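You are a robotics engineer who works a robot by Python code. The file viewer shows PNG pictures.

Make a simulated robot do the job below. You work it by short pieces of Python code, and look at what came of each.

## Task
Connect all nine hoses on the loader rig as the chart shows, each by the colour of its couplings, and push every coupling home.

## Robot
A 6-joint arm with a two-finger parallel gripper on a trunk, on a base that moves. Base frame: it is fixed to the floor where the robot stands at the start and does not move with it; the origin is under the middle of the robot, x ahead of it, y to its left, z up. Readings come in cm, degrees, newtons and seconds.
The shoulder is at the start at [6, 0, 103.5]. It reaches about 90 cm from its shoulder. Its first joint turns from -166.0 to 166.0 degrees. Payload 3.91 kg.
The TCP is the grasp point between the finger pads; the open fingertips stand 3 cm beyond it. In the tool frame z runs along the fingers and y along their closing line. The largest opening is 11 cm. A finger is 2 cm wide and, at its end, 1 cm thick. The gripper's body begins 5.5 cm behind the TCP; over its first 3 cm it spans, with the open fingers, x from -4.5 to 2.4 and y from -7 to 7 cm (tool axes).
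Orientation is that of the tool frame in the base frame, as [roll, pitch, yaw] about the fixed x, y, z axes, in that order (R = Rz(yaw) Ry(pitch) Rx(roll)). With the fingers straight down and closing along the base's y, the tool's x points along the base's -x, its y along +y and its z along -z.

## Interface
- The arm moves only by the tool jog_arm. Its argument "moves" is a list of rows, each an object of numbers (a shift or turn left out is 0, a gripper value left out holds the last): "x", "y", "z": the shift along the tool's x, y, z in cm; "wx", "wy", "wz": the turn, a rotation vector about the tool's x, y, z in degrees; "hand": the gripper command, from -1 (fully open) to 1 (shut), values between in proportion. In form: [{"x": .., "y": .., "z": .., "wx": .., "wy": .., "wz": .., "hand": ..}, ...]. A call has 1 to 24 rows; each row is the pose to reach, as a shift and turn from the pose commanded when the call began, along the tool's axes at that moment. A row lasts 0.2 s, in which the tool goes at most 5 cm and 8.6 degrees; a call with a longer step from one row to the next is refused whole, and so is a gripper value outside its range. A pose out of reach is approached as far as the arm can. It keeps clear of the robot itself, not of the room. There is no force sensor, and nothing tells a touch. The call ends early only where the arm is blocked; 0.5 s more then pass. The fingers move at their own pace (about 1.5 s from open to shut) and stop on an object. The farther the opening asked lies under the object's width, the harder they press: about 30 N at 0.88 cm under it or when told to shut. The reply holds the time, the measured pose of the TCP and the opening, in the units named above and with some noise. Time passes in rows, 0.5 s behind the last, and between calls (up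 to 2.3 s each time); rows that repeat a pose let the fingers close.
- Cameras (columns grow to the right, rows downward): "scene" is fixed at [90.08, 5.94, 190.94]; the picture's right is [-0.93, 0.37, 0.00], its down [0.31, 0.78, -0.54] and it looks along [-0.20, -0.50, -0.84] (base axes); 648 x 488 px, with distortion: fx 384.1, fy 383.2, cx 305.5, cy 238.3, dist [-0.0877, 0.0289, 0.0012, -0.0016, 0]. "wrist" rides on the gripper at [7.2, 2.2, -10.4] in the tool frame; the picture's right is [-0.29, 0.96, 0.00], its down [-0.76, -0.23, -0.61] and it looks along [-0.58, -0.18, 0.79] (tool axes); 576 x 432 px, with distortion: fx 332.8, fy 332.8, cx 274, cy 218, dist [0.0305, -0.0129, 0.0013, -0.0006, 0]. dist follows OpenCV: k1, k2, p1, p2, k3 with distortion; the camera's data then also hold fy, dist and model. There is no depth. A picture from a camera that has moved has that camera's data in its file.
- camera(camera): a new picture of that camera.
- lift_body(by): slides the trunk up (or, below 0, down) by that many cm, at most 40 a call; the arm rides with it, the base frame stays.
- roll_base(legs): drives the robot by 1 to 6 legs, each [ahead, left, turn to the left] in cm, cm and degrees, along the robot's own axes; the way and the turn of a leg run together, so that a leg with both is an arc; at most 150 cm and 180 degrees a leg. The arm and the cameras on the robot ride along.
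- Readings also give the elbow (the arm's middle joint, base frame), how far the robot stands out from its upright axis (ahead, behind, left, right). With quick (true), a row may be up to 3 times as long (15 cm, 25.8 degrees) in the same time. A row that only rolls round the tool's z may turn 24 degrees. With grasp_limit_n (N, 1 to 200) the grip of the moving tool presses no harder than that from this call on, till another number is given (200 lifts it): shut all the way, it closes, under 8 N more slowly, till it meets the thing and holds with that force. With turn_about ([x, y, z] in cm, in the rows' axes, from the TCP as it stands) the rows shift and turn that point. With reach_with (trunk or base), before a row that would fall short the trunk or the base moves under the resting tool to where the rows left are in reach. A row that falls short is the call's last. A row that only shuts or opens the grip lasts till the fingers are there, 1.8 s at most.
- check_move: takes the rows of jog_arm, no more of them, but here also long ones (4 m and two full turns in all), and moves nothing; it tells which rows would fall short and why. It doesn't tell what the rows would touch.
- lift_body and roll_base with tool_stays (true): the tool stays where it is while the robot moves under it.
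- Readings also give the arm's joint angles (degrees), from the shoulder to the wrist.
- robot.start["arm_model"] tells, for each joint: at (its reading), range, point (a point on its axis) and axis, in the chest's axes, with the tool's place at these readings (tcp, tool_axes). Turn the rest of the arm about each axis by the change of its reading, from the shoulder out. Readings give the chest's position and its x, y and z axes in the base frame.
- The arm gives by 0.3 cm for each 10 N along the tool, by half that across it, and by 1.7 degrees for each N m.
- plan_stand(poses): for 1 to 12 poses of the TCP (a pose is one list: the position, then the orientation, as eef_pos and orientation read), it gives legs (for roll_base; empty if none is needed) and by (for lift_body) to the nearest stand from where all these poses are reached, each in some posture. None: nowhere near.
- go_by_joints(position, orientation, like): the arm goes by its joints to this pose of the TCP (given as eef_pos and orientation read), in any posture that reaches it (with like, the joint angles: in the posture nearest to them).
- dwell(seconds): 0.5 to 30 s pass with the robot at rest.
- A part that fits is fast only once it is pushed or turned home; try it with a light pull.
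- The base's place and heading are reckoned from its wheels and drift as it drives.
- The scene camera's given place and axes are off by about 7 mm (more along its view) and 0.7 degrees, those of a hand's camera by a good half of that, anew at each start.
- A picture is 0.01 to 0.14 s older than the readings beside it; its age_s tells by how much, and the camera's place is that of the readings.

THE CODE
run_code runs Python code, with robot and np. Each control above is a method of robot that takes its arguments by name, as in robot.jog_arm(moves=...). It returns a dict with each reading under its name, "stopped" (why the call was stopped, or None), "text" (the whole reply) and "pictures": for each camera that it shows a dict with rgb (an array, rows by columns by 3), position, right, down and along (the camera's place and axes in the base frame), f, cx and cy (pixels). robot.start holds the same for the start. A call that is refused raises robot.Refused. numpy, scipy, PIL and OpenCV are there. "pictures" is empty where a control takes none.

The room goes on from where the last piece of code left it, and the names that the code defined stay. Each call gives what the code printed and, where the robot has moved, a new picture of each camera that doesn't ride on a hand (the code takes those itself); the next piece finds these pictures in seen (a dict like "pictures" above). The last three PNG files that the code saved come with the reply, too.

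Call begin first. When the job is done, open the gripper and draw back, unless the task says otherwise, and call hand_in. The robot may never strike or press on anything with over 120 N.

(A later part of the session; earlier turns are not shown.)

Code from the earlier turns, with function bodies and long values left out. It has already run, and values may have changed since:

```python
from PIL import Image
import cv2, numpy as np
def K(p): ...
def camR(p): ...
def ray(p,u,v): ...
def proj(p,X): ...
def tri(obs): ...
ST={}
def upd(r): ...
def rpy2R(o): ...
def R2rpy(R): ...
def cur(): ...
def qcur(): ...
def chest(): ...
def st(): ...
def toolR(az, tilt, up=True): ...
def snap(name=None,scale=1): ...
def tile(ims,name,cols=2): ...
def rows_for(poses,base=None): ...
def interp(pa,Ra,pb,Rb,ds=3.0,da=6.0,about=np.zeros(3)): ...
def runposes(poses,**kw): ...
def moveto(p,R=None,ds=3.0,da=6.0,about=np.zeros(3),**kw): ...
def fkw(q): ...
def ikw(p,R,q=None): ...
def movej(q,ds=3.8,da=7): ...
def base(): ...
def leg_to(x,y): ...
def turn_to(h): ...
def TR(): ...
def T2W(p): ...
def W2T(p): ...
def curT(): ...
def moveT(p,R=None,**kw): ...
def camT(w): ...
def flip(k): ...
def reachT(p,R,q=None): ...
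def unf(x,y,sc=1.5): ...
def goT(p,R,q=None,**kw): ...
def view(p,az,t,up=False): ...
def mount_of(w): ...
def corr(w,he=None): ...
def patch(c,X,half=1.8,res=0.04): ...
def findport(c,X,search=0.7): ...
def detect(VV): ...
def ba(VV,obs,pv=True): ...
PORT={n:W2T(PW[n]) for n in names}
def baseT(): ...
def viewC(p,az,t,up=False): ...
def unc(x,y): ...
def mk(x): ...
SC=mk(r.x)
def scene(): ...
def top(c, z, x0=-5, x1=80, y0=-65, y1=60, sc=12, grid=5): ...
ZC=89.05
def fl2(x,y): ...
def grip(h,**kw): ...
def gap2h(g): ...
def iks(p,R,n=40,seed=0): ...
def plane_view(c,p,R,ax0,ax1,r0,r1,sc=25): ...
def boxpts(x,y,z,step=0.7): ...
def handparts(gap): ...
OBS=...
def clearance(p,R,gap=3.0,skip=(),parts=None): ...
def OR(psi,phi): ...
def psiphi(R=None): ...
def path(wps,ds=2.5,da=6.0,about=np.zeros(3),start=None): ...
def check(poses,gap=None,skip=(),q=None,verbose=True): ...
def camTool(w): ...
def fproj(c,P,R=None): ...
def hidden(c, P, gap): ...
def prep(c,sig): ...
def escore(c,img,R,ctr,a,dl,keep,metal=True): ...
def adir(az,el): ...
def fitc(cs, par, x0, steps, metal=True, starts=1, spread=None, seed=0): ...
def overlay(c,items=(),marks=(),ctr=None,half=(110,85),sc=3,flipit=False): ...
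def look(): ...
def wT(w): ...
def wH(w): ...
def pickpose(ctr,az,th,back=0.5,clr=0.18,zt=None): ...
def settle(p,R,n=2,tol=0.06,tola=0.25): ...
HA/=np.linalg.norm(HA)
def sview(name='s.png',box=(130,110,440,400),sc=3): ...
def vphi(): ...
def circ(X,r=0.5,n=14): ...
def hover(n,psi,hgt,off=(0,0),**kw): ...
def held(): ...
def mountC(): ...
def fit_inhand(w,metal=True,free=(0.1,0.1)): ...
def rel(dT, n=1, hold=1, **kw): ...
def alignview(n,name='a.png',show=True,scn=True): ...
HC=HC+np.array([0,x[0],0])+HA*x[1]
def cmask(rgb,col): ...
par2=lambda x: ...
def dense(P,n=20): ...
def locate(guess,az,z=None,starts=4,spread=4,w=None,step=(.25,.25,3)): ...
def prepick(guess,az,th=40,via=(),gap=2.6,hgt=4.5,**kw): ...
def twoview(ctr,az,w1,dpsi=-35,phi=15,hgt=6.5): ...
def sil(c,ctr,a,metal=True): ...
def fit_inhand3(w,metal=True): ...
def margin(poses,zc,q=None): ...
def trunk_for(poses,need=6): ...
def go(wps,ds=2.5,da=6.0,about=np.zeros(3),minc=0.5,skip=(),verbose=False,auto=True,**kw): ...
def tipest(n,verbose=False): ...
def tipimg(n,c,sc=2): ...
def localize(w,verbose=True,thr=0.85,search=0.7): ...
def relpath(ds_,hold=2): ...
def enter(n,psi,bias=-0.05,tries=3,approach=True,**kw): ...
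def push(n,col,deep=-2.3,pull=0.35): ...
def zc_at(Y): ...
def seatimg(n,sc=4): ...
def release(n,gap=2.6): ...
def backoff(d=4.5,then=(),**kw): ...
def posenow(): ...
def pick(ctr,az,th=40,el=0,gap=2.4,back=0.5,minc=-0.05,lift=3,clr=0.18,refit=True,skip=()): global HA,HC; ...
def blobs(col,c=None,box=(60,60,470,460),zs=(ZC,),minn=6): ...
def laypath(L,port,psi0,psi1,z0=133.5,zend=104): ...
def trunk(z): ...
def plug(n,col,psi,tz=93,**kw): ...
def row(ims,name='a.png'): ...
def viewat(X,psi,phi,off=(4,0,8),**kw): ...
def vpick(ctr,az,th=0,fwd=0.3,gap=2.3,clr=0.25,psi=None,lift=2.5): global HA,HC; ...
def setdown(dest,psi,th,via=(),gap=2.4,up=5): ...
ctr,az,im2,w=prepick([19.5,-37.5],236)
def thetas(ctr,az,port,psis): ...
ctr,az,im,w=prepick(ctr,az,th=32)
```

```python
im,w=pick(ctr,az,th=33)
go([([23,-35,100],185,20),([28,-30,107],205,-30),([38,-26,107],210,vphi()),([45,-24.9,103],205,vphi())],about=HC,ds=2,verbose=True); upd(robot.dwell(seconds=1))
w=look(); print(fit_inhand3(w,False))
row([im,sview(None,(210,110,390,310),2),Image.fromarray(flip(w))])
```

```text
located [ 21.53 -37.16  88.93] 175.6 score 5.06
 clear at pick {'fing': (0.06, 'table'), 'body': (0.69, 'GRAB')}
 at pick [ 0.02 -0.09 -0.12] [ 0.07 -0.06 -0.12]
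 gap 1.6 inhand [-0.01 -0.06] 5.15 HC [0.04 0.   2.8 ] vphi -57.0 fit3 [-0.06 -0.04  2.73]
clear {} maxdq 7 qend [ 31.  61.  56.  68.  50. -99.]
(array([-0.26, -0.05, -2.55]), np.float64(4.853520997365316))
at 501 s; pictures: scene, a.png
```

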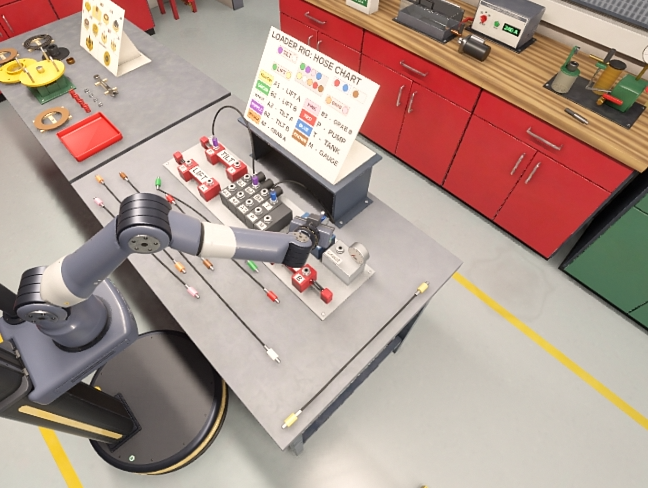

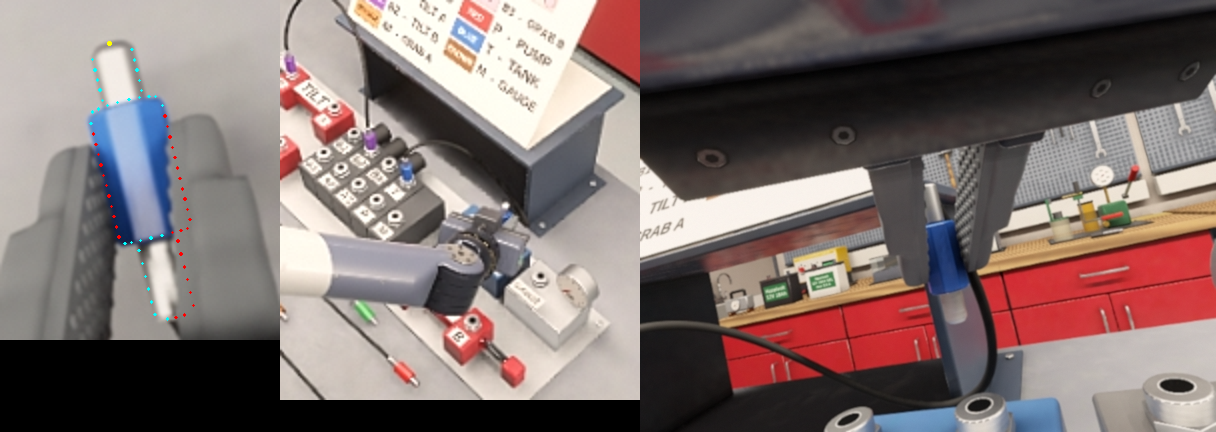

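```python
go([([43,-27,116],205,vphi()),([33,-35,112],210,vphi()),([30,-38,103],210,vphi())],about=HC,ds=2,verbose=True); upd(robot.dwell(seconds=1))
i1=sview(None,(210,110,390,330),2); w1=look()
go([([38,-30,102],208,vphi()),([45,-24.9,101.3],205,vphi())],about=HC,ds=1.5,verbose=True); upd(robot.dwell(seconds=1))
w=look()
row([i1,Image.fromarray(flip(w1)),sview(None,(210,110,390,330),2),Image.fromarray(flip(w))])
```

```text
clear {} maxdq 3 qend [  51.   60.   57.   63.   70. -110.]
clear {} maxdq 2 qend [  31.   63.   55.   69.   49. -101.]
at 511 s; pictures: scene, a.png
```

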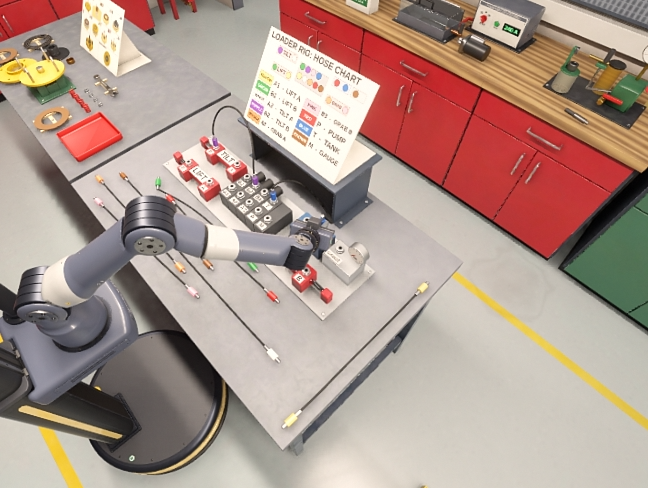

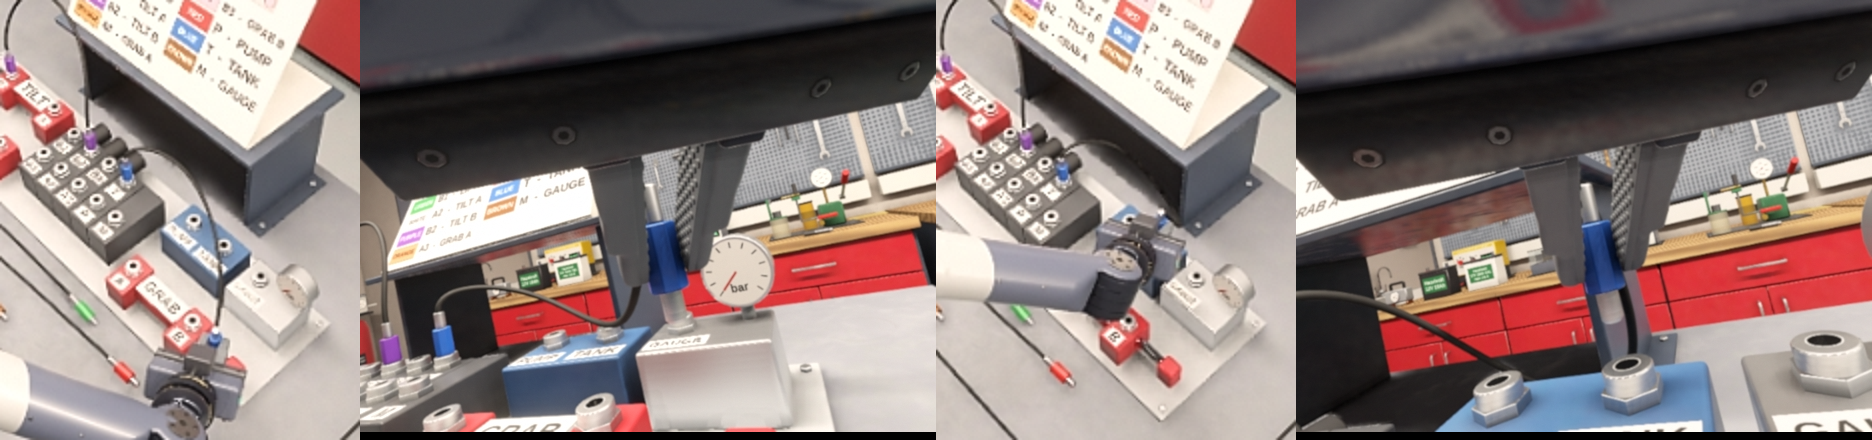

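```python
ok,ims=plug('TANK','blue',205,tz=98); row(ims)
```

```text
clear {} maxdq 2 qend [ 31.  52.  50.  58.  56. -83.]
loc [] [0. 0. 0.] hover [-0.24  0.01  0.8 ] [-0.23 -0.13  0.76]
loc [] [0. 0. 0.] low [ 0.06 -0.03  0.57] [ 0.   -0.03  0.52]
loc [] [0. 0. 0.] try 0 [-0.   -0.06 -0.28] [-0.05 -0.14 -0.22]
pushed [-0.    0.09 -1.4 ] [ 0.   -0.01 -1.3 ] gap 1.6 slip [-0.05  0.01]
pulled [-0.02  0.03 -1.47] [-0.07  0.09 -1.33]
TANK OK
at 523 s; pictures: scene, a.png
```

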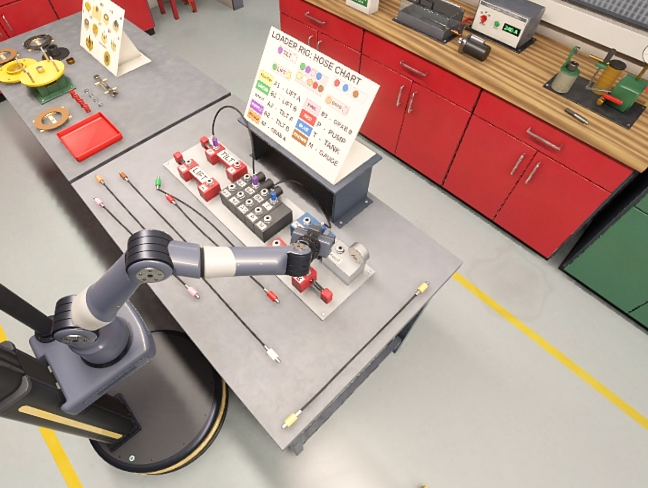

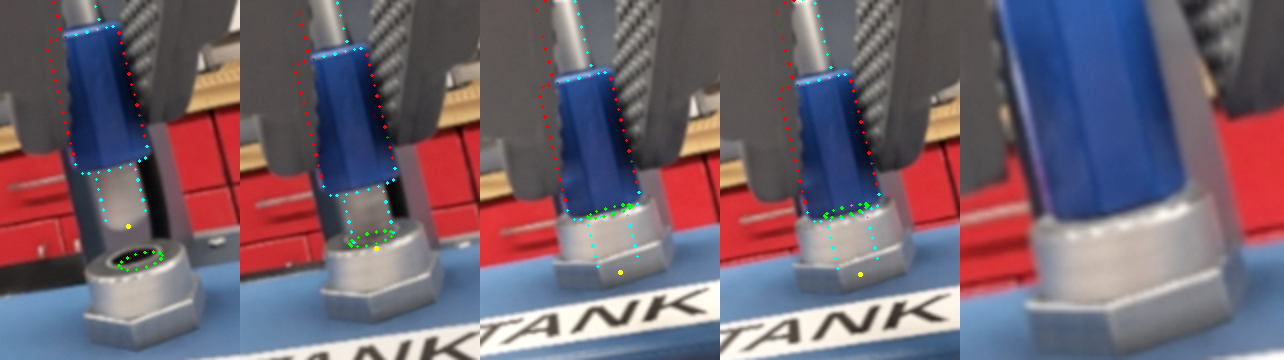

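```python
backoff(then=[([27,-30,106],210,-30)])
ctr,az,im,w=prepick([22.0,-27.3],271.5)
im2,w=pick(ctr,az)
row([im,im2,sview(None,(210,110,390,330),2)])
```

```text
clear {} maxdq 6 qend [ 38.  37.  57.  29.  76. -75.]
clear {} maxdq 6 qend [ 12.  34.  86. -47.  58. -81.]
located [ 22.02 -27.47  88.93] 272.0 score 6.38
located [ 22.04 -27.45  88.93] 271.4 score 6.46
 clear at pick {'fing': (0.06, 'table'), 'body': (1.45, 'GRAB')}
 at pick [ 0.09 -0.12 -0.  ] [-0.03 -0.03 -0.01]
 gap 1.61 inhand [-0.05  0.01] 6.1 HC [-0.18  0.    2.87] vphi -50.1 fit3 [-0.09 -0.01 -3.79]
at 539 s; pictures: scene, a.png
```

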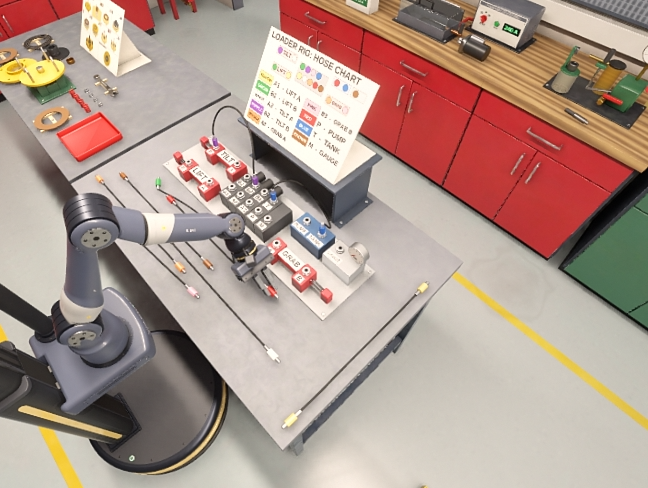

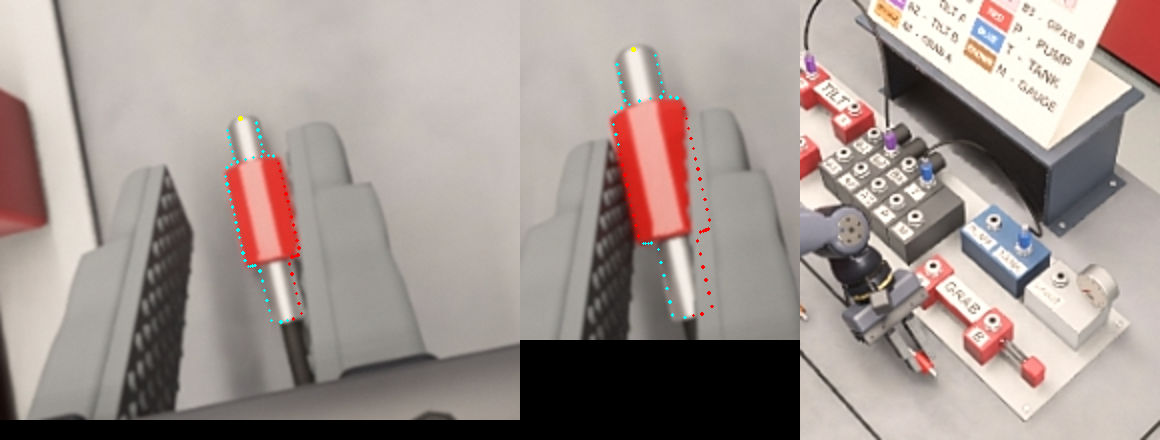

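```python
go([([18,-35,92.5],268,40),([16.5,-46,92.5],266,40)],about=HC,ds=1.5,verbose=True); upd(robot.dwell(seconds=0.5))
go([([20,-36,106],255,5),([31,-25,110],220,-45),([44.9,-18.3,104],195,vphi())],about=HC,ds=2,verbose=True); upd(robot.dwell(seconds=1))
w=look(); print(fit_inhand3(w,False))
row([sview(None,(140,110,390,330),2),Image.fromarray(flip(w))])
```

```text
clear {} maxdq 2 qend [ 35.  40.  76. -45.  49. -97.]
clear {} maxdq 6 qend [ 22.  42.  58.  42.  45. -60.]
(array([-0.14, -0.01, -4.86]), np.float64(4.919022724032402))
at 551 s; pictures: scene, a.png
```

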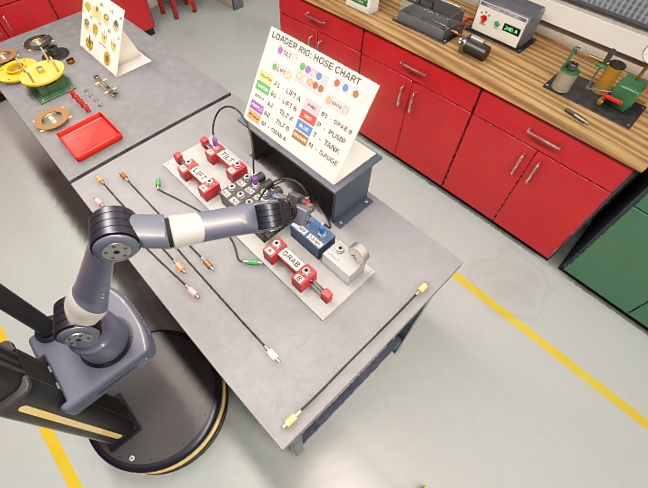

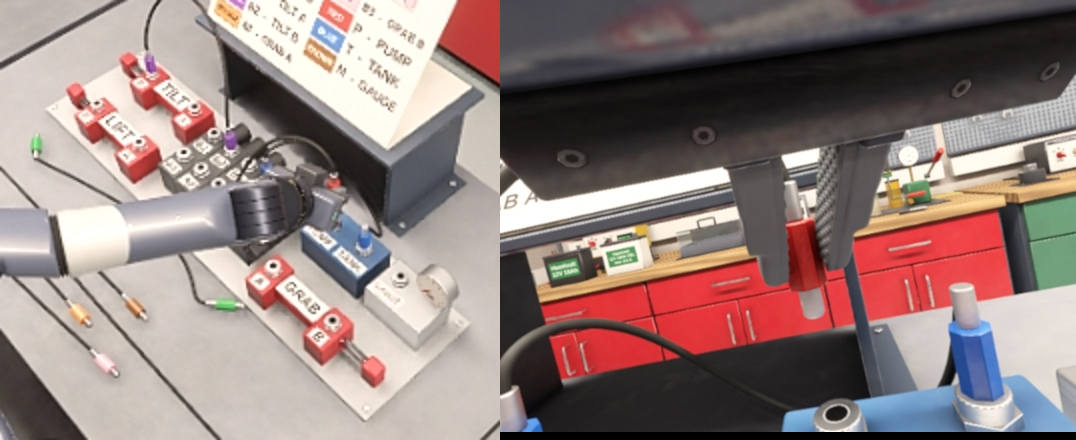

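```python
ok,ims=plug('PUMP','red',195,tz=95)
if ok:
    backoff(then=[([24,-30,110],205,-30),([12,-32,108],240,-20)])
    ims.append(sview(None,(140,130,370,310),2))
row(ims)
```

```text
clear {} maxdq 2 qend [ 22.  42.  59.  42.  45. -60.]
loc [] [0. 0. 0.] hover [0.16 0.22 0.9 ] [ 0.02 -0.09  0.92]
loc ['PUMP'] [ 0.07 -0.05  0.04] low [-0.01 -0.18  0.33] [-0.06 -0.13  0.36]
loc [] [0. 0. 0.] try 0 [-0.    0.08 -0.13] [-0.09 -0.   -0.27]
pushed [ 0.04  0.01 -1.41] [-0.08  0.09 -1.41] gap 1.61 slip [-0.05 -0.01]
pulled [-0.02  0.06 -1.36] [ 0.04 -0.   -1.51]
PUMP OK
clear {} maxdq 6 qend [  48.   28.   59.   19.  100. -108.]
at 568 s; pictures: scene, a.png
```

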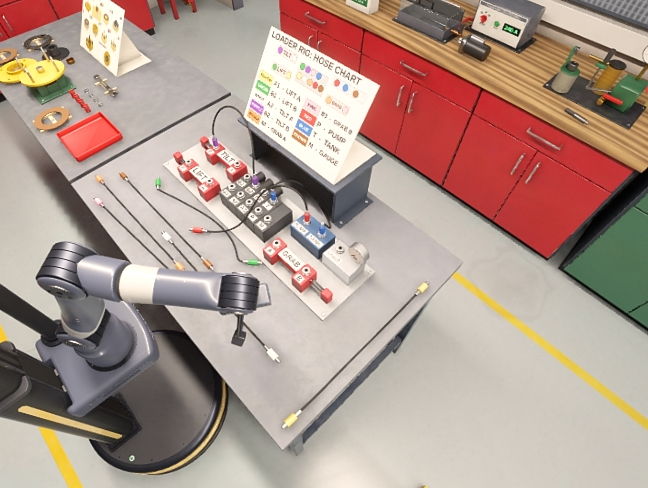

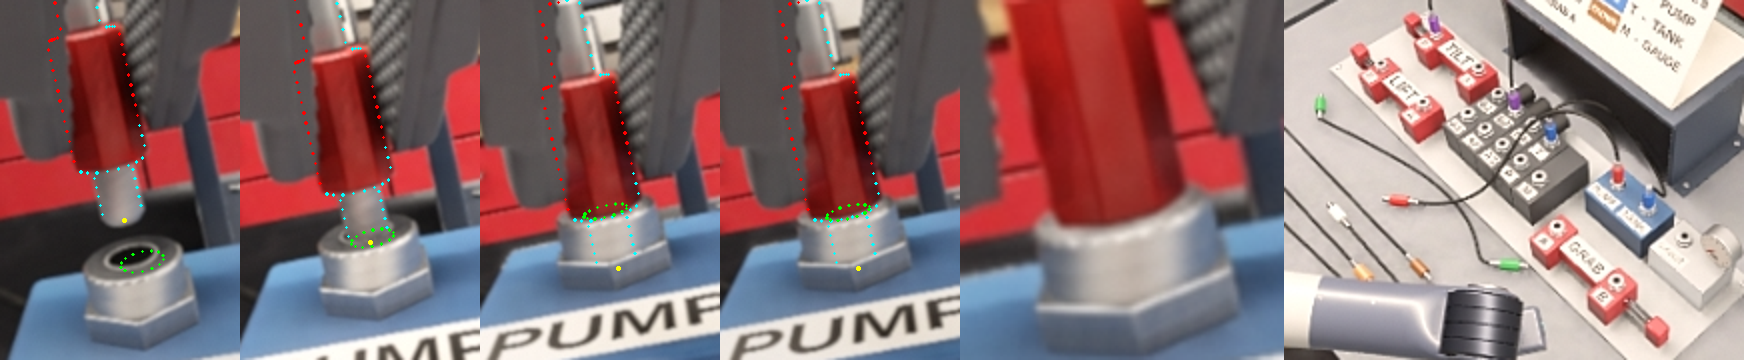

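```python
def findport(c,X,search=0.7):
    Xc=(X-c['position'])@camR(c)
    if Xc[2]<3 or np.hypot(Xc[0],Xc[1])/Xc[2]>1.1: return None
    uv=proj(c,X)[0]
    if not(12<uv[0]<564 and 12<uv[1]<420): return None
    d=X-c['position']
    if -d[2]/np.linalg.norm(d)<0.27: return None
    res=0.04; im,g=patch(c,X,0.8+search,res); gr=im.astype('f4').mean(2)
    t=np.arange(-0.8,0.801,res); r=np.hypot(*np.meshgrid(t,t))
    T=np.clip((r-0.5)/0.2+0.5,0,1).astype('f4'); M=(r<0.8).astype('f4')
    sc=cv2.matchTemplate(gr,T,cv2.TM_CCOEFF_NORMED,mask=M); sc=np.nan_to_num(sc,posinf=0,neginf=0)
    iy,ix=np.unravel_index(np.argmax(sc),sc.shape)
    if min(iy,ix)==0 or iy==sc.shape[0]-1 or ix==sc.shape[1]-1: return None
    def sub(a,b,c_): return 0.5*(a-c_)/(a-2*b+c_)
    fx=ix+sub(*sc[iy,ix-1:ix+2]); fy=iy+sub(*sc[iy-1:iy+2,ix])
    P=np.array([X[0]+g[0]+(fx+len(t)//2)*res,X[1]+g[0]+(fy+len(t)//2)*res,X[2]])
    return proj(c,P)[0],float(sc[iy,ix]),P
localize.__defaults__=(True,0.82,0.7)
def topimg(x0=-5,x1=52,y0=-62,y1=60,sc=8): return top(scene(),ZC,x0,x1,y0,y1,sc=sc)
g=blobs('red',box=(180,215,215,245))
i0=topimg(5,32,-22,42,10)
ctr,az,im,w=prepick(g[0],135,via=[([12,-5,108],180,0)])
thetas(ctr,az,'P',(180,200))
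row([i0,im,Image.fromarray(w['rgb'])])
```

```text
red 33 196.8 230.6 [19.28  7.68 89.05]
clear {} maxdq 10 qend [ -0.  41.  67.  27. 102.  42.]
located [19.59  7.69 88.93] 129.3 score 6.48
40 {} | [(180, {}), (200, {})]
35 {} | [(180, {}), (200, {})]
30 {} | [(180, {}), (200, {})]
at 574 s; pictures: scene, a.png
```

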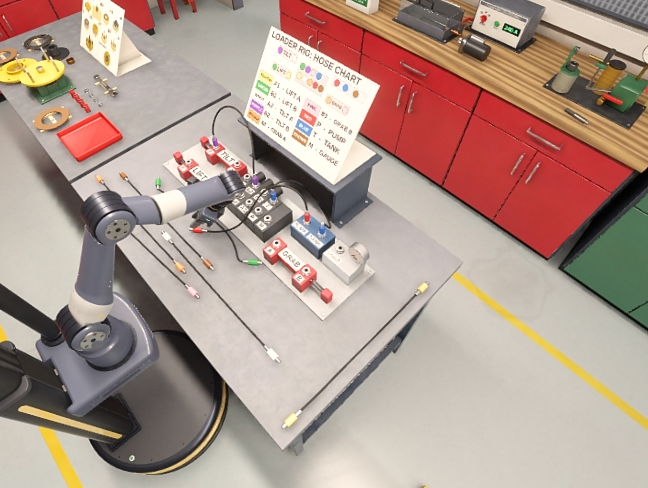

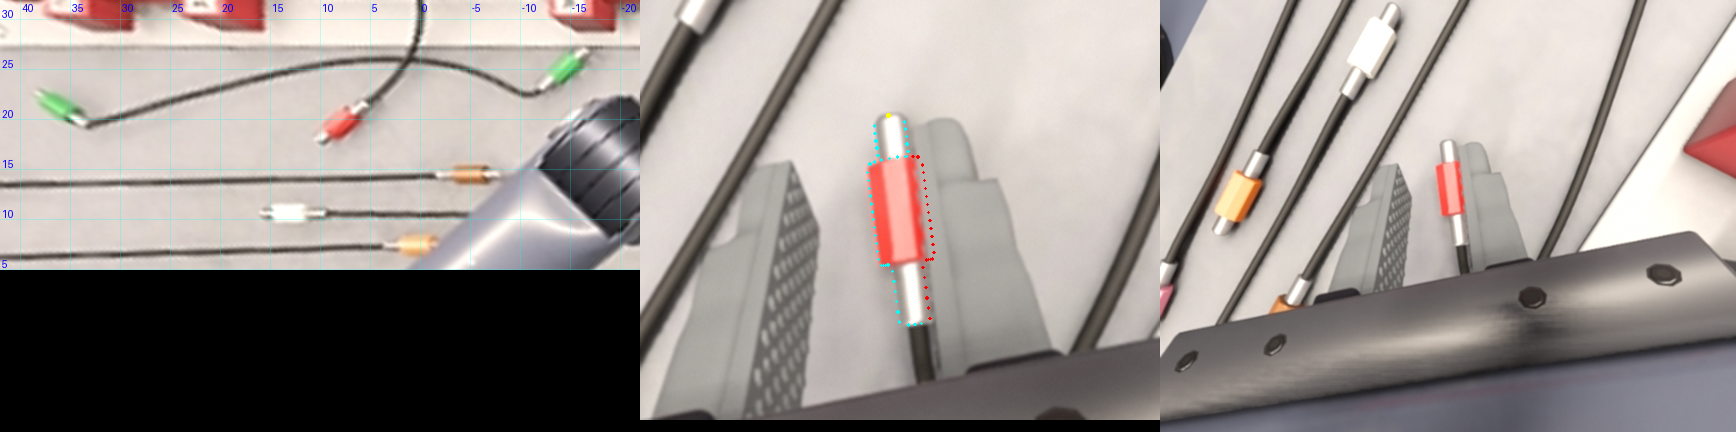

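```python
im,w=pick(ctr,az)
go([([19,8,94],135,0),([21,5,93.5],145,vphi()),([25,-1,93.5],160,vphi()),([28,-5,93.5],170,vphi())],about=HC,ds=1.5,verbose=True); upd(robot.dwell(seconds=1))
w=look(); print(fit_inhand3(w,False))
row([im,sview(None,(170,130,370,310),2),Image.fromarray(flip(w))])
```

```text
located [19.61  7.76 88.93] 128.5 score 6.32
 clear at pick {'fing': (0.06, 'table')}
 at pick [ 0.02  0.07 -0.1 ] [-0.07  0.03 -0.08]
 gap 1.59 inhand [-0.02 -0.17] 6.35 HC [-0.26  0.    2.7 ] vphi -49.9 fit3 [-0.03  0.   -2.82]
trunk 95.1 -0.4 -> 87.0 7.5
clear {} maxdq 13 qend [ -0.   9. 102. -19.  20.  23.]
(array([-0.27, -0.06, -3.48]), np.float64(5.529370289582473))
at 590 s; pictures: scene, a.png
```

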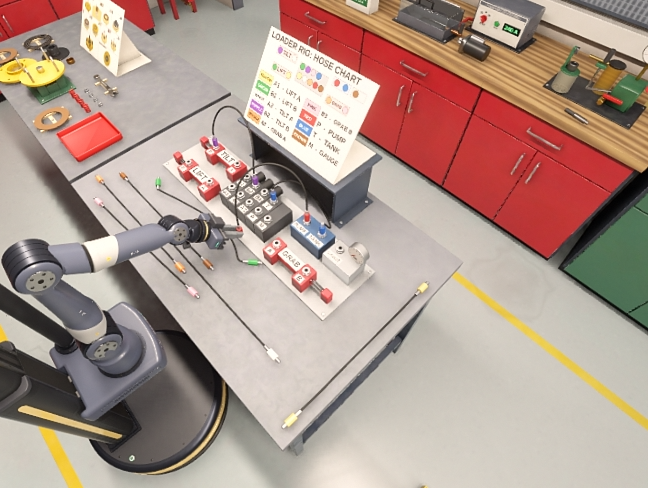

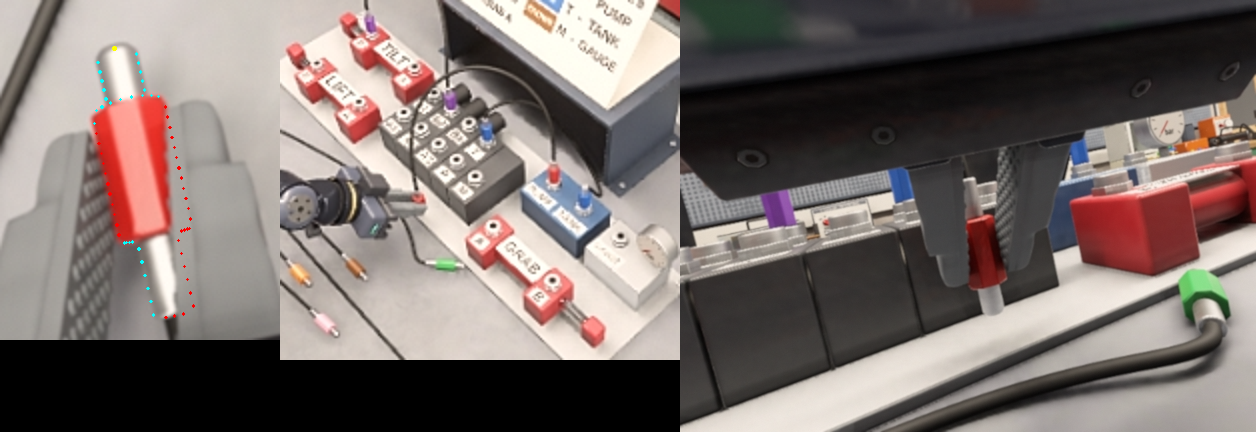

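```python
go([([29.5,-5,101.2],175,vphi()),([36.5,-4.6,101],178,vphi())],about=HC,ds=1.5,verbose=True); upd(robot.dwell(seconds=1))
i0=sview(None,(190,120,370,300),2)
ok,ims=plug('P','red',178,tz=88)
row([i0]+ims)
```

```text
clear {} maxdq 5 qend [ 2. 18. 79.  3. 34. -4.]
clear {} maxdq 2 qend [ 2. 18. 80.  3. 33. -4.]
loc ['A3', 'P', 'M', 'A2', 'B3'] [-0.05  0.02 -0.07] hover [-0.09  0.04  0.8 ] [-0.07  0.01  0.78]
loc ['A3', 'P', 'M', 'A2', 'B3'] [-0.04 -0.02 -0.02] low [-0.1  -0.01  0.5 ] [-0.13  0.03  0.63]
loc ['A3', 'P', 'M', 'A2'] [ 0.07 -0.04  0.04] try 0 [-0.05 -0.01 -0.33] [-0.08  0.03 -0.33]
pushed [-0.05 -0.07 -1.33] [ 0.04  0.02 -1.44] gap 1.59 slip [-0.06  0.02]
pulled [-0.13  0.   -1.43] [-0.12  0.09 -1.35]
P OK
at 604 s; pictures: scene, a.png
```

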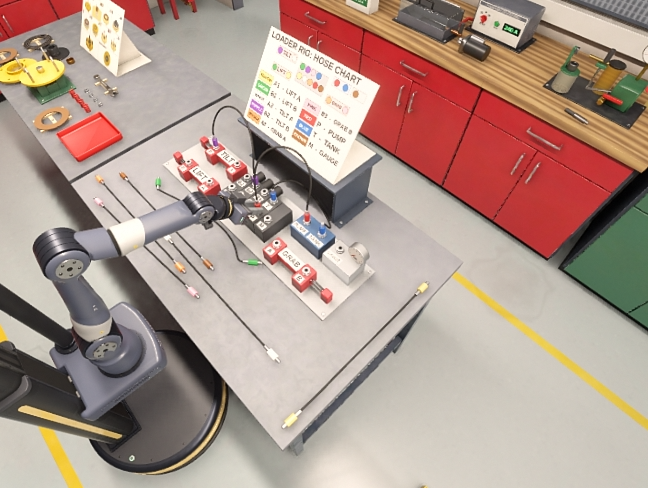

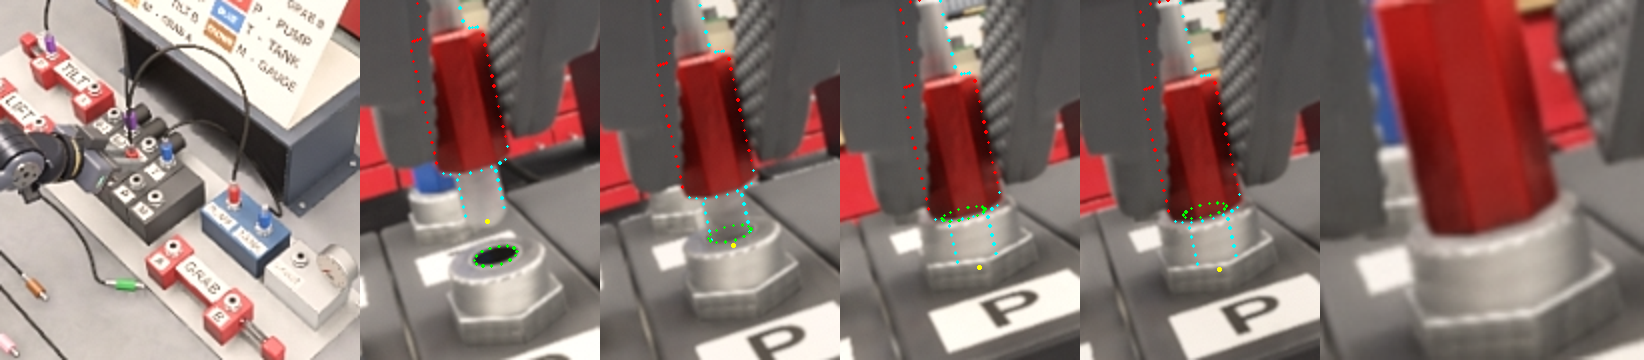

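```python
backoff(then=[([18,-5,108],190,-25)])
ctr,az,im,w=prepick([14.5,-5.2],271)
im2,w=pick(ctr,az)
row([im,im2])
```

```text
clear {} maxdq 8 qend [  8.   3.  77.   8.  77. -20.]
clear {} maxdq 4 qend [-18.  15.  89. -38.  88. -69.]
located [14.44 -5.31 88.93] 270.9 score 5.02
located [14.62 -5.41 88.93] 270.6 score 5.09
 clear at pick {'fing': (0.06, 'table')}
 at pick [-0.08  0.19  0.11] [-0.1   0.18  0.08]
 gap 1.56 inhand [-0.04 -0.19] 5.03 HC [-0.2   0.    2.98] vphi -50.1 fit3 [-0.13 -0.01 -5.06]
at 621 s; pictures: scene, a.png
```

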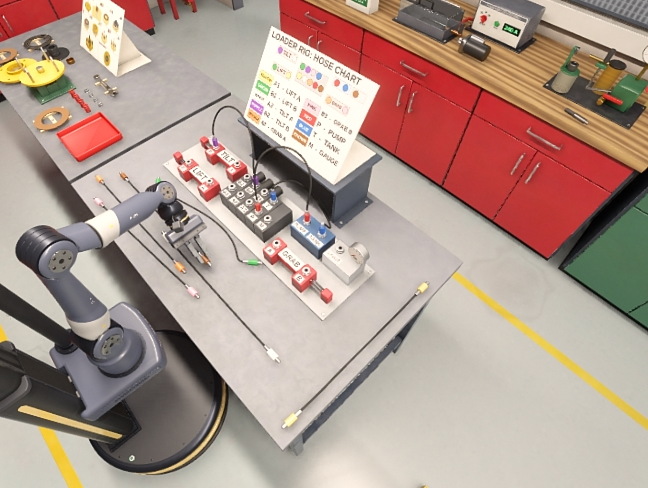

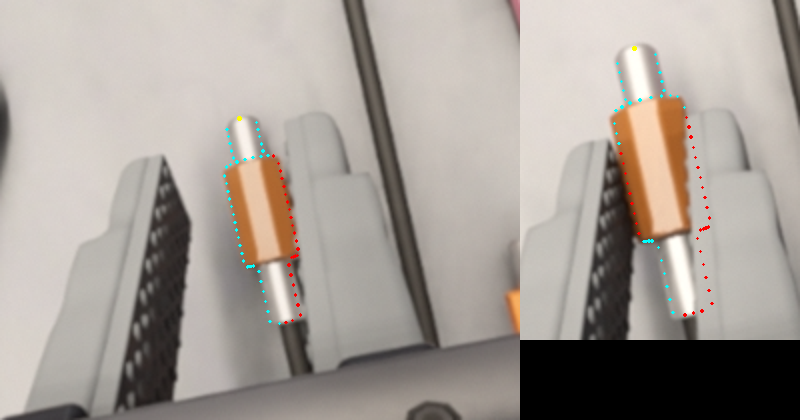

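```python
trunk(108)
go([([15.3,-20,93],270,40),([15.3,-42,94],270,40),([15.3,-55,100],270,38),([15.3,-64,104],270,35)],about=HC,ds=2,verbose=True); upd(robot.dwell(seconds=0.5))
blobs('brown',box=(190,240,270,320))
go([([22,-52,106],255,5),([32,-40,108],215,-45),([44,-32.6,104],200,vphi())],about=HC,ds=2,verbose=True); upd(robot.dwell(seconds=1))
w=look(); print(fit_inhand3(w,False))
row([sview(None,(190,130,410,340),2),Image.fromarray(flip(w))])
```

```text
clear {} maxdq 6 qend [  51.   58.   37.  -24.   58. -135.]
brown 52 227.2 281.9 [ 15.1  -14.63  89.05]
trunk 107.8 -99 -> 108.0 -99
IK problem at 7 27 [ 22.02 -51.94 108.99] [  45.51   71.91    0.19   -4.37  105.12 -123.6 ]
clear {'fing': (1.24, 'dial')} maxdq 37 qend [ 35. 109. -62.  40.  97. -39.]
Traceback (most recent call last):
  File "code82", line 5, in <module>
    go([([22,-52,106],255,5),([32,-40,108],215,-45),([44,-32.6,104],200,vphi())],about=HC,ds=2,verbose=True); upd(robot.dwell(seconds=1))
    ~~^^^^^^^^^^^^^^^^^^^^^^^^^^^^^^^^^^^^^^^^^^^^^^^^^^^^^^^^^^^^^^^^^^^^^^^^^^^^^^^^^^^^^^^^^^^^^^^^^^^^^^
  File "code51", line 24, in go
    raise RuntimeError('path refused')
RuntimeError: path refused
at 634 s; pictures: scene
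```

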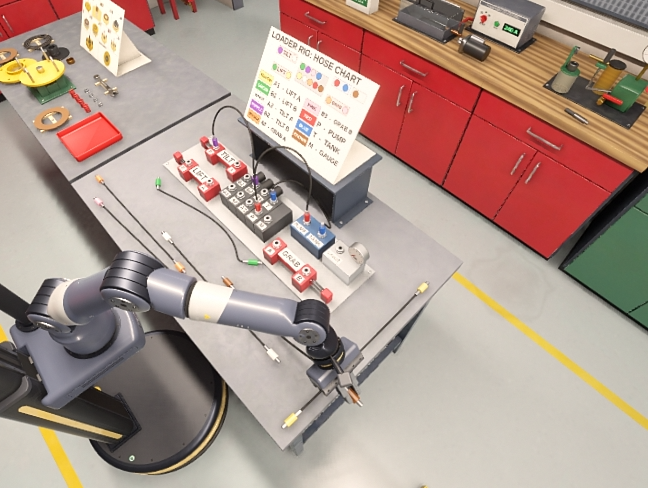

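```python
go([([16,-54,104],255,20),([20,-45,106],225,-20),([31,-39,108],205,vphi()),([44,-32.6,104],197,vphi())],about=HC,ds=2,verbose=True); upd(robot.dwell(seconds=1))
w=look(); print(fit_inhand3(w,False))
row([sview(None,(190,130,410,340),2),Image.fromarray(flip(w))])
```

```text
clear {'fing': (1.31, 'dial')} maxdq 5 qend [ 35.  58.  45.  50.  54. -76.]
(array([-0.2 , -0.03, -4.97]), np.float64(4.959434792399406))
at 642 s; pictures: scene, a.png
```

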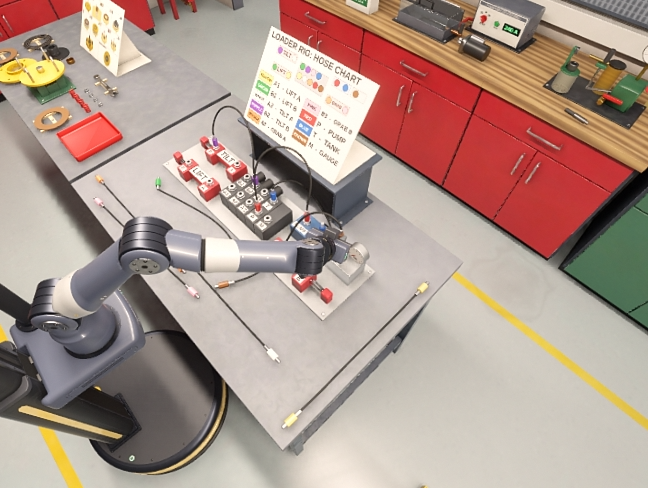

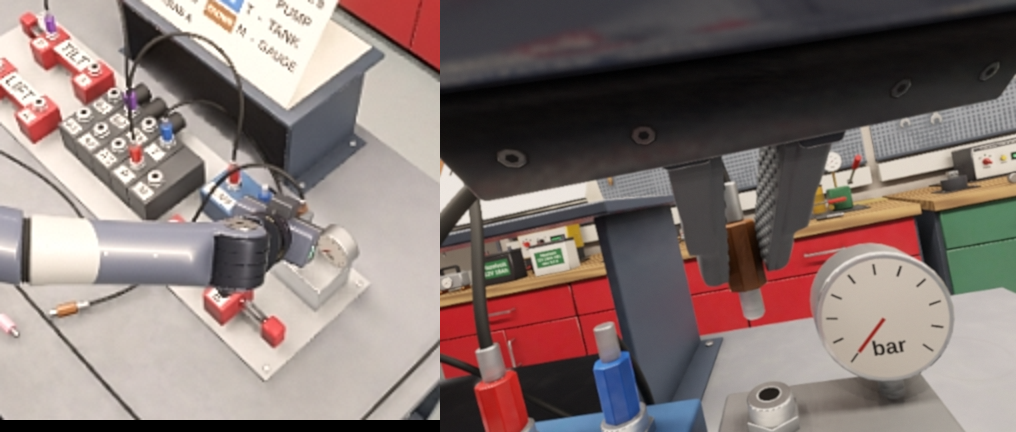

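```python
c=wT(w); 
dc,e=tri([(c,*unf(445,318,1)),(SC,*unc(1175,815))]); print('dial face centre',dc,e)
o,d=ray(c,*unf(372,312,1)); print('left edge near',[o+d*(X-o[0])/d[0] for X in (dc[0],dc[0]+2.5)])
R=OR(190,vphi()); print(clearance(PORT['GAUGE']+[0,0,1.3]-R@HC,R,2.6))
```

```text
dial face centre [ 44.73 -38.67  99.3 ] [0.01, 0.01]
left edge near [array([ 44.73, -35.47, 100.11]), array([ 47.23, -35.54,  99.12])]
{'fing': (-0.54, 'dial'), 'body': (4.65, 'dial'), 'cam': (4.16, 'GRAB'), 'wrist': (5, '')}
at 642 s; pictures: none, as the robot has not moved
```

```python
OBS['dial']=((44.7,48.2),(-41.9,-35.45),(95,102.6))
release.__defaults__=(2.2,)
ok,ims=plug('GAUGE','brown',191,tz=100,minc=0.3)
if ok:
    backoff(then=[([26,-42,108],205,-35),([12,-40,108],240,-20)])
    ims.append(sview(None,(190,150,390,330),2))
row(ims)
```

```text
clear {'fing': (0.8, 'dial')} maxdq 3 qend [ 33.  55.  44.  45.  51. -66.]
loc ['GAUGE'] [-0.07 -0.22 -0.05] hover [-0.01 -0.14  0.91] [-0.01 -0.08  0.99]
loc ['GAUGE'] [-0.11 -0.14 -0.1 ] low [-0.04 -0.02  0.38] [0.16 0.06 0.47]
loc [] [0. 0. 0.] try 0 [ 0.09  0.06 -0.19] [-0.04  0.11 -0.19]
loc [] [0. 0. 0.] try 1 [ 0.06  0.21 -0.23] [-0.06  0.1  -0.15]
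loc [] [0. 0. 0.] try 2 [ 0.15  0.05 -0.3 ] [ 0.06  0.13 -0.37]
pushed [ 0.09  0.14 -1.41] [-0.01  0.15 -1.36] gap 1.56 slip [-0.07  0.06]
pulled [ 0.03  0.06 -1.34] [-0.02 -0.03 -1.36]
GAUGE OK
clear {} maxdq 6 qend [  53.   40.   49.   18.   99. -114.]
at 668 s; pictures: scene, a.png
```

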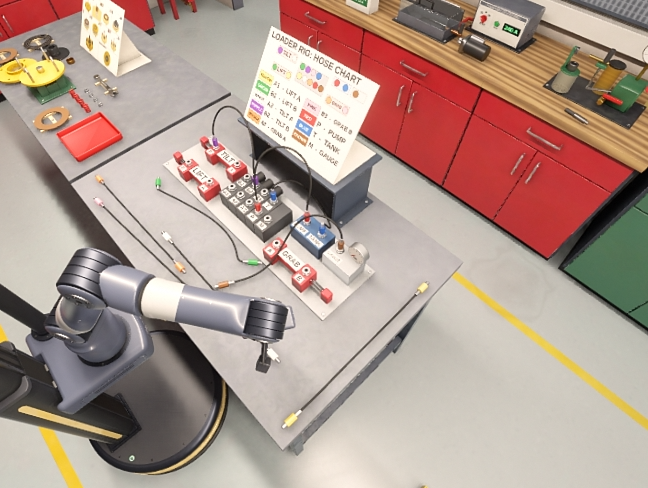

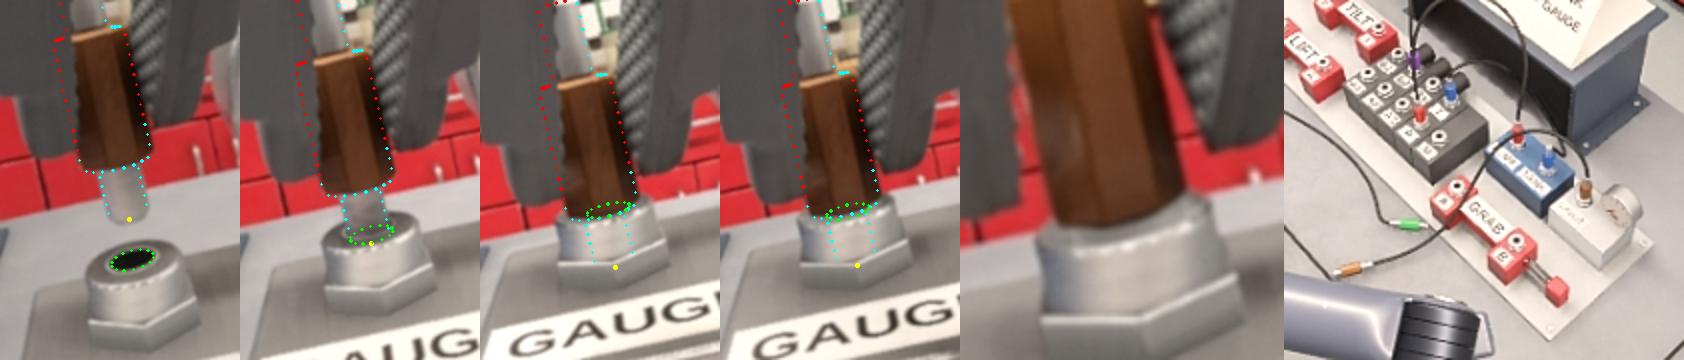

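```python
g=blobs('brown',box=(205,272,245,300))
i0=topimg(3,35,-32,8,11)
ctr,az,im,w=prepick(g[0],155,via=[([10,-20,108],190,0)])
thetas(ctr,az,'M',(190,205))
row([i0,im,Image.fromarray(w['rgb'])])
```

```text
brown 45 223.3 284.8 [ 13.66 -14.6   89.05]
trunk 100.1 1.8 -> 111.0 15.9
clear {} maxdq 9 qend [20. 55. 71.  2. 93.  3.]
located [ 13.82 -14.42  88.93] 153.1 score 5.13
40 {} | [(190, {}), (205, {})]
35 {} | [(190, {}), (205, {})]
30 {} | [(190, {}), (205, {})]
at 676 s; pictures: scene, a.png
```

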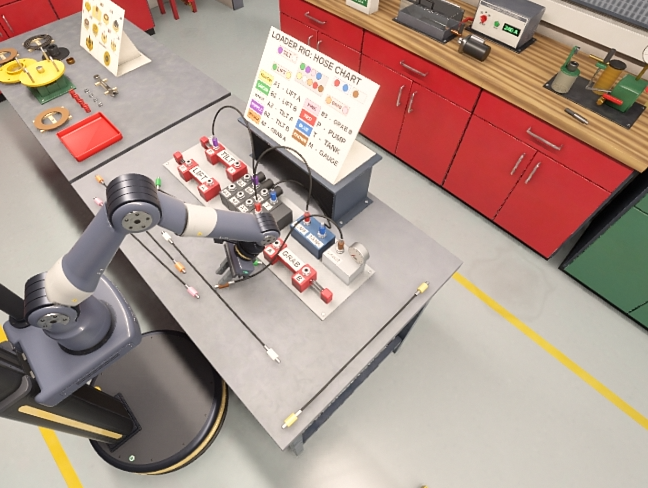

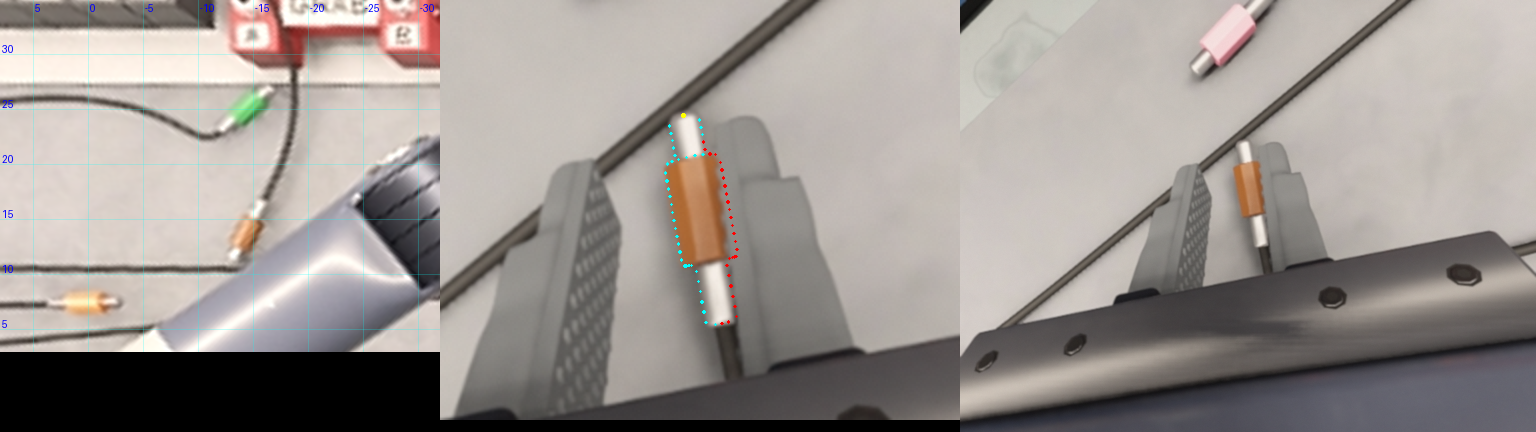

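```python
im,w=pick(ctr,az)
go([([14.5,-15,94],155,0),([18,-18,94],160,vphi()),([25.5,-23,94],165,vphi())],about=HC,ds=1.5,verbose=True); upd(robot.dwell(seconds=0.5))
i1=sview(None,(190,130,390,330),2)
go([([26,-22,101.5],168,vphi()),([33,-12,101.5],180,vphi()),([36.5,-9.2,101],183,vphi())],about=HC,ds=1.5,verbose=True); upd(robot.dwell(seconds=1))
w=look(); print(fit_inhand3(w,False))
row([im,i1,sview(None,(190,130,390,330),2),Image.fromarray(flip(w))])
```

```text
located [ 13.88 -14.48  88.93] 153.2 score 4.94
 clear at pick {'fing': (0.06, 'table')}
 at pick [-0.02 -0.    0.06] [-0.13 -0.01  0.06]
 gap 1.58 inhand [-0.03  0.06] 5.16 HC [-0.19  0.    2.96] vphi -50.0 fit3 [-0.12 -0.01 -5.14]
trunk 110.6 -32.8 -> 93.0 0.2
clear {} maxdq 10 qend [ 27.  41. 110. -28. -23.  17.]
trunk 110.6 -25.1 -> 105.0 -19.1
clear {} maxdq 9 qend [ 11.  37.  96. -77. -12.  67.]
(array([ 0.13,  0.12, -5.64]), np.float64(4.8429352676167206))
at 694 s; pictures: scene, a.png
```

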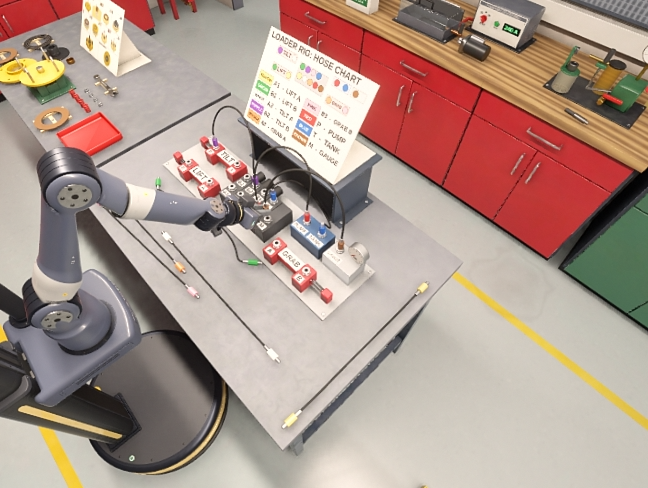

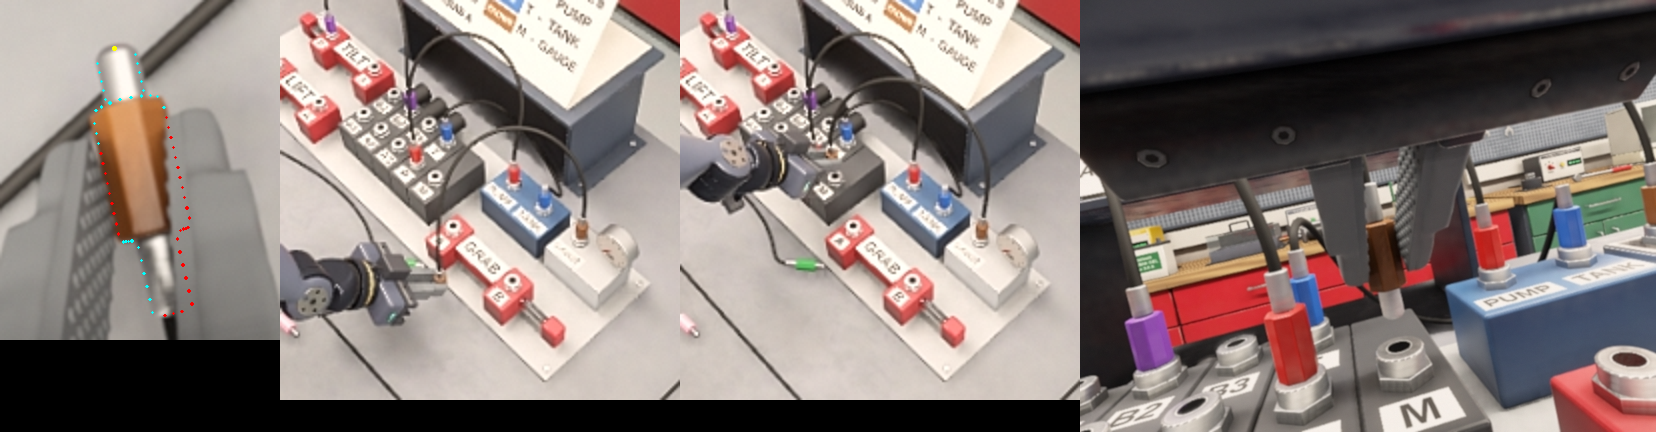

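```python
print(fit_inhand(w,False),fit_inhand(w,True))
ok,ims=plug('M','brown',194,tz=None); st()
row(ims)
```

```text
(array([-0.05,  0.09]), np.float64(4.531761725743611)) (array([-0.03,  0.11]), np.float64(4.522011033919176))
clear {} maxdq 11 qend [ 15.  40.  94. -92. -23.  71.]
loc ['A3', 'M', 'A2'] [-0.09  0.04 -0.1 ] hover [0.01 0.05 0.75] [-0.04  0.06  0.78]
loc ['A3', 'M', 'A2'] [ 0.01 -0.02 -0.05] low [-0.06 -0.06  0.5 ] [-0.01 -0.09  0.43]
loc ['A3'] [-0.    0.06  0.03] try 0 [-0.02  0.01 -0.34] [ 0.06 -0.03 -0.31]
pushed [-0.03  0.05 -1.4 ] [ 0.02 -0.1  -1.37] gap 1.58 slip [-0.02 -0.03]
pulled [-0.07 -0.   -1.5 ] [-0.01 -0.03 -1.32]
M OK
t 703.7 pos [85.73, -59.68, 99.87] rpy [179.6, 49.9, 38.8] gap 2.18 q [ 14.9  42.7  93.9 -85.  -23.5  63.7] stop None
at 704 s; pictures: scene, a.png
```

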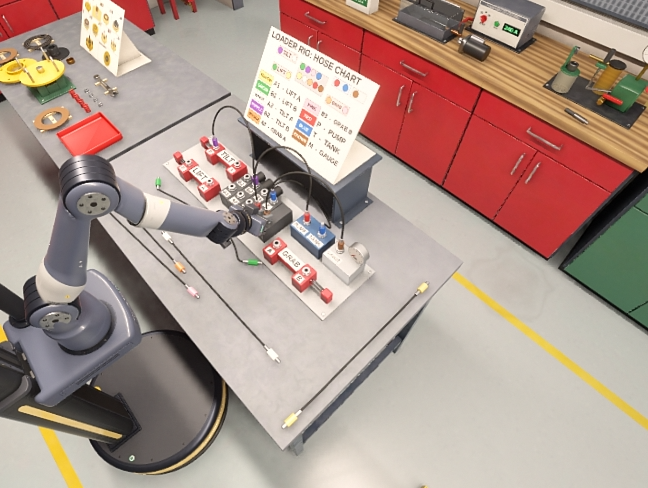

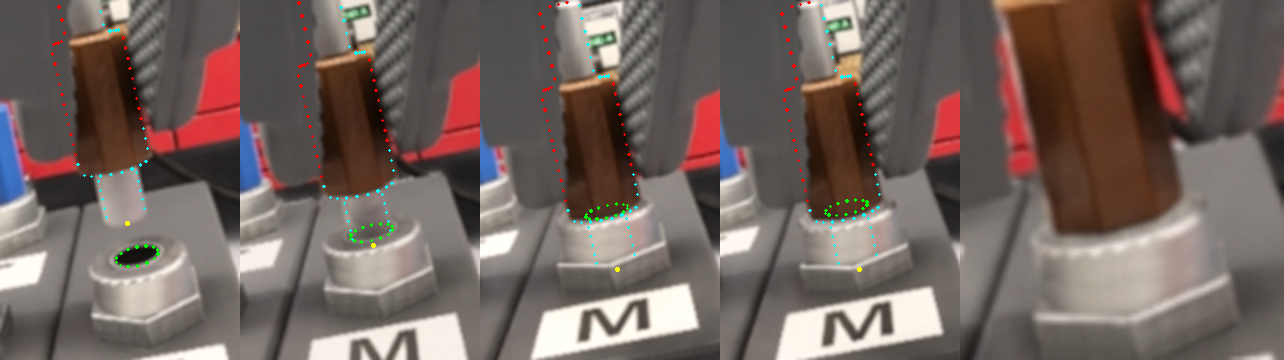

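```python
backoff(); go([([20,-13,108],194,-50)],auto=False,verbose=True); st()
q=qcur(); q1=q.copy(); q1[3]=0; q1[5]=-10; q1[4]=-25; print(W2T(fkw(q1)[0]))
movej(q1); st()
q2=reachT([14,-8,112],OR(180,-15),[10,10,90,0,50,-10])[0]; movej(q2); st()
trunk(92)
go([([22,6,106],160,-52)],verbose=True); upd(robot.dwell(seconds=0.5)); w=look()
row([Image.fromarray(flip(w)).resize((864,648)),sview(None,(190,120,390,330),3)])
```

```text
clear {} maxdq 4 qend [  28.   19.  114. -100.  -33.   70.]
t 707.3 pos [97.3, -50.94, 108.11] rpy [-179.2, 49.9, 39.2] gap 2.18 q [  27.1   18.5  114.  -100.   -31.5   70.8] stop None
[ 22.06 -25.71 115.22]
t 709.5 pos [90.12, -40.04, 115.0] rpy [-151.5, 69.8, 26.1] gap 2.18 q [ 27.1  18.6 113.9   0.  -24.8 -10. ] stop None
t 711.8 pos [104.73, -52.69, 112.2] rpy [179.9, 15.0, 24.7] gap 2.18 q [ 10.9   7.9 103.8   4.2  53.6 -14.7] stop None
clear {} maxdq 16 qend [-25.   4.  98. -49.  46.  68.]
at 717 s; pictures: scene, a.png
```

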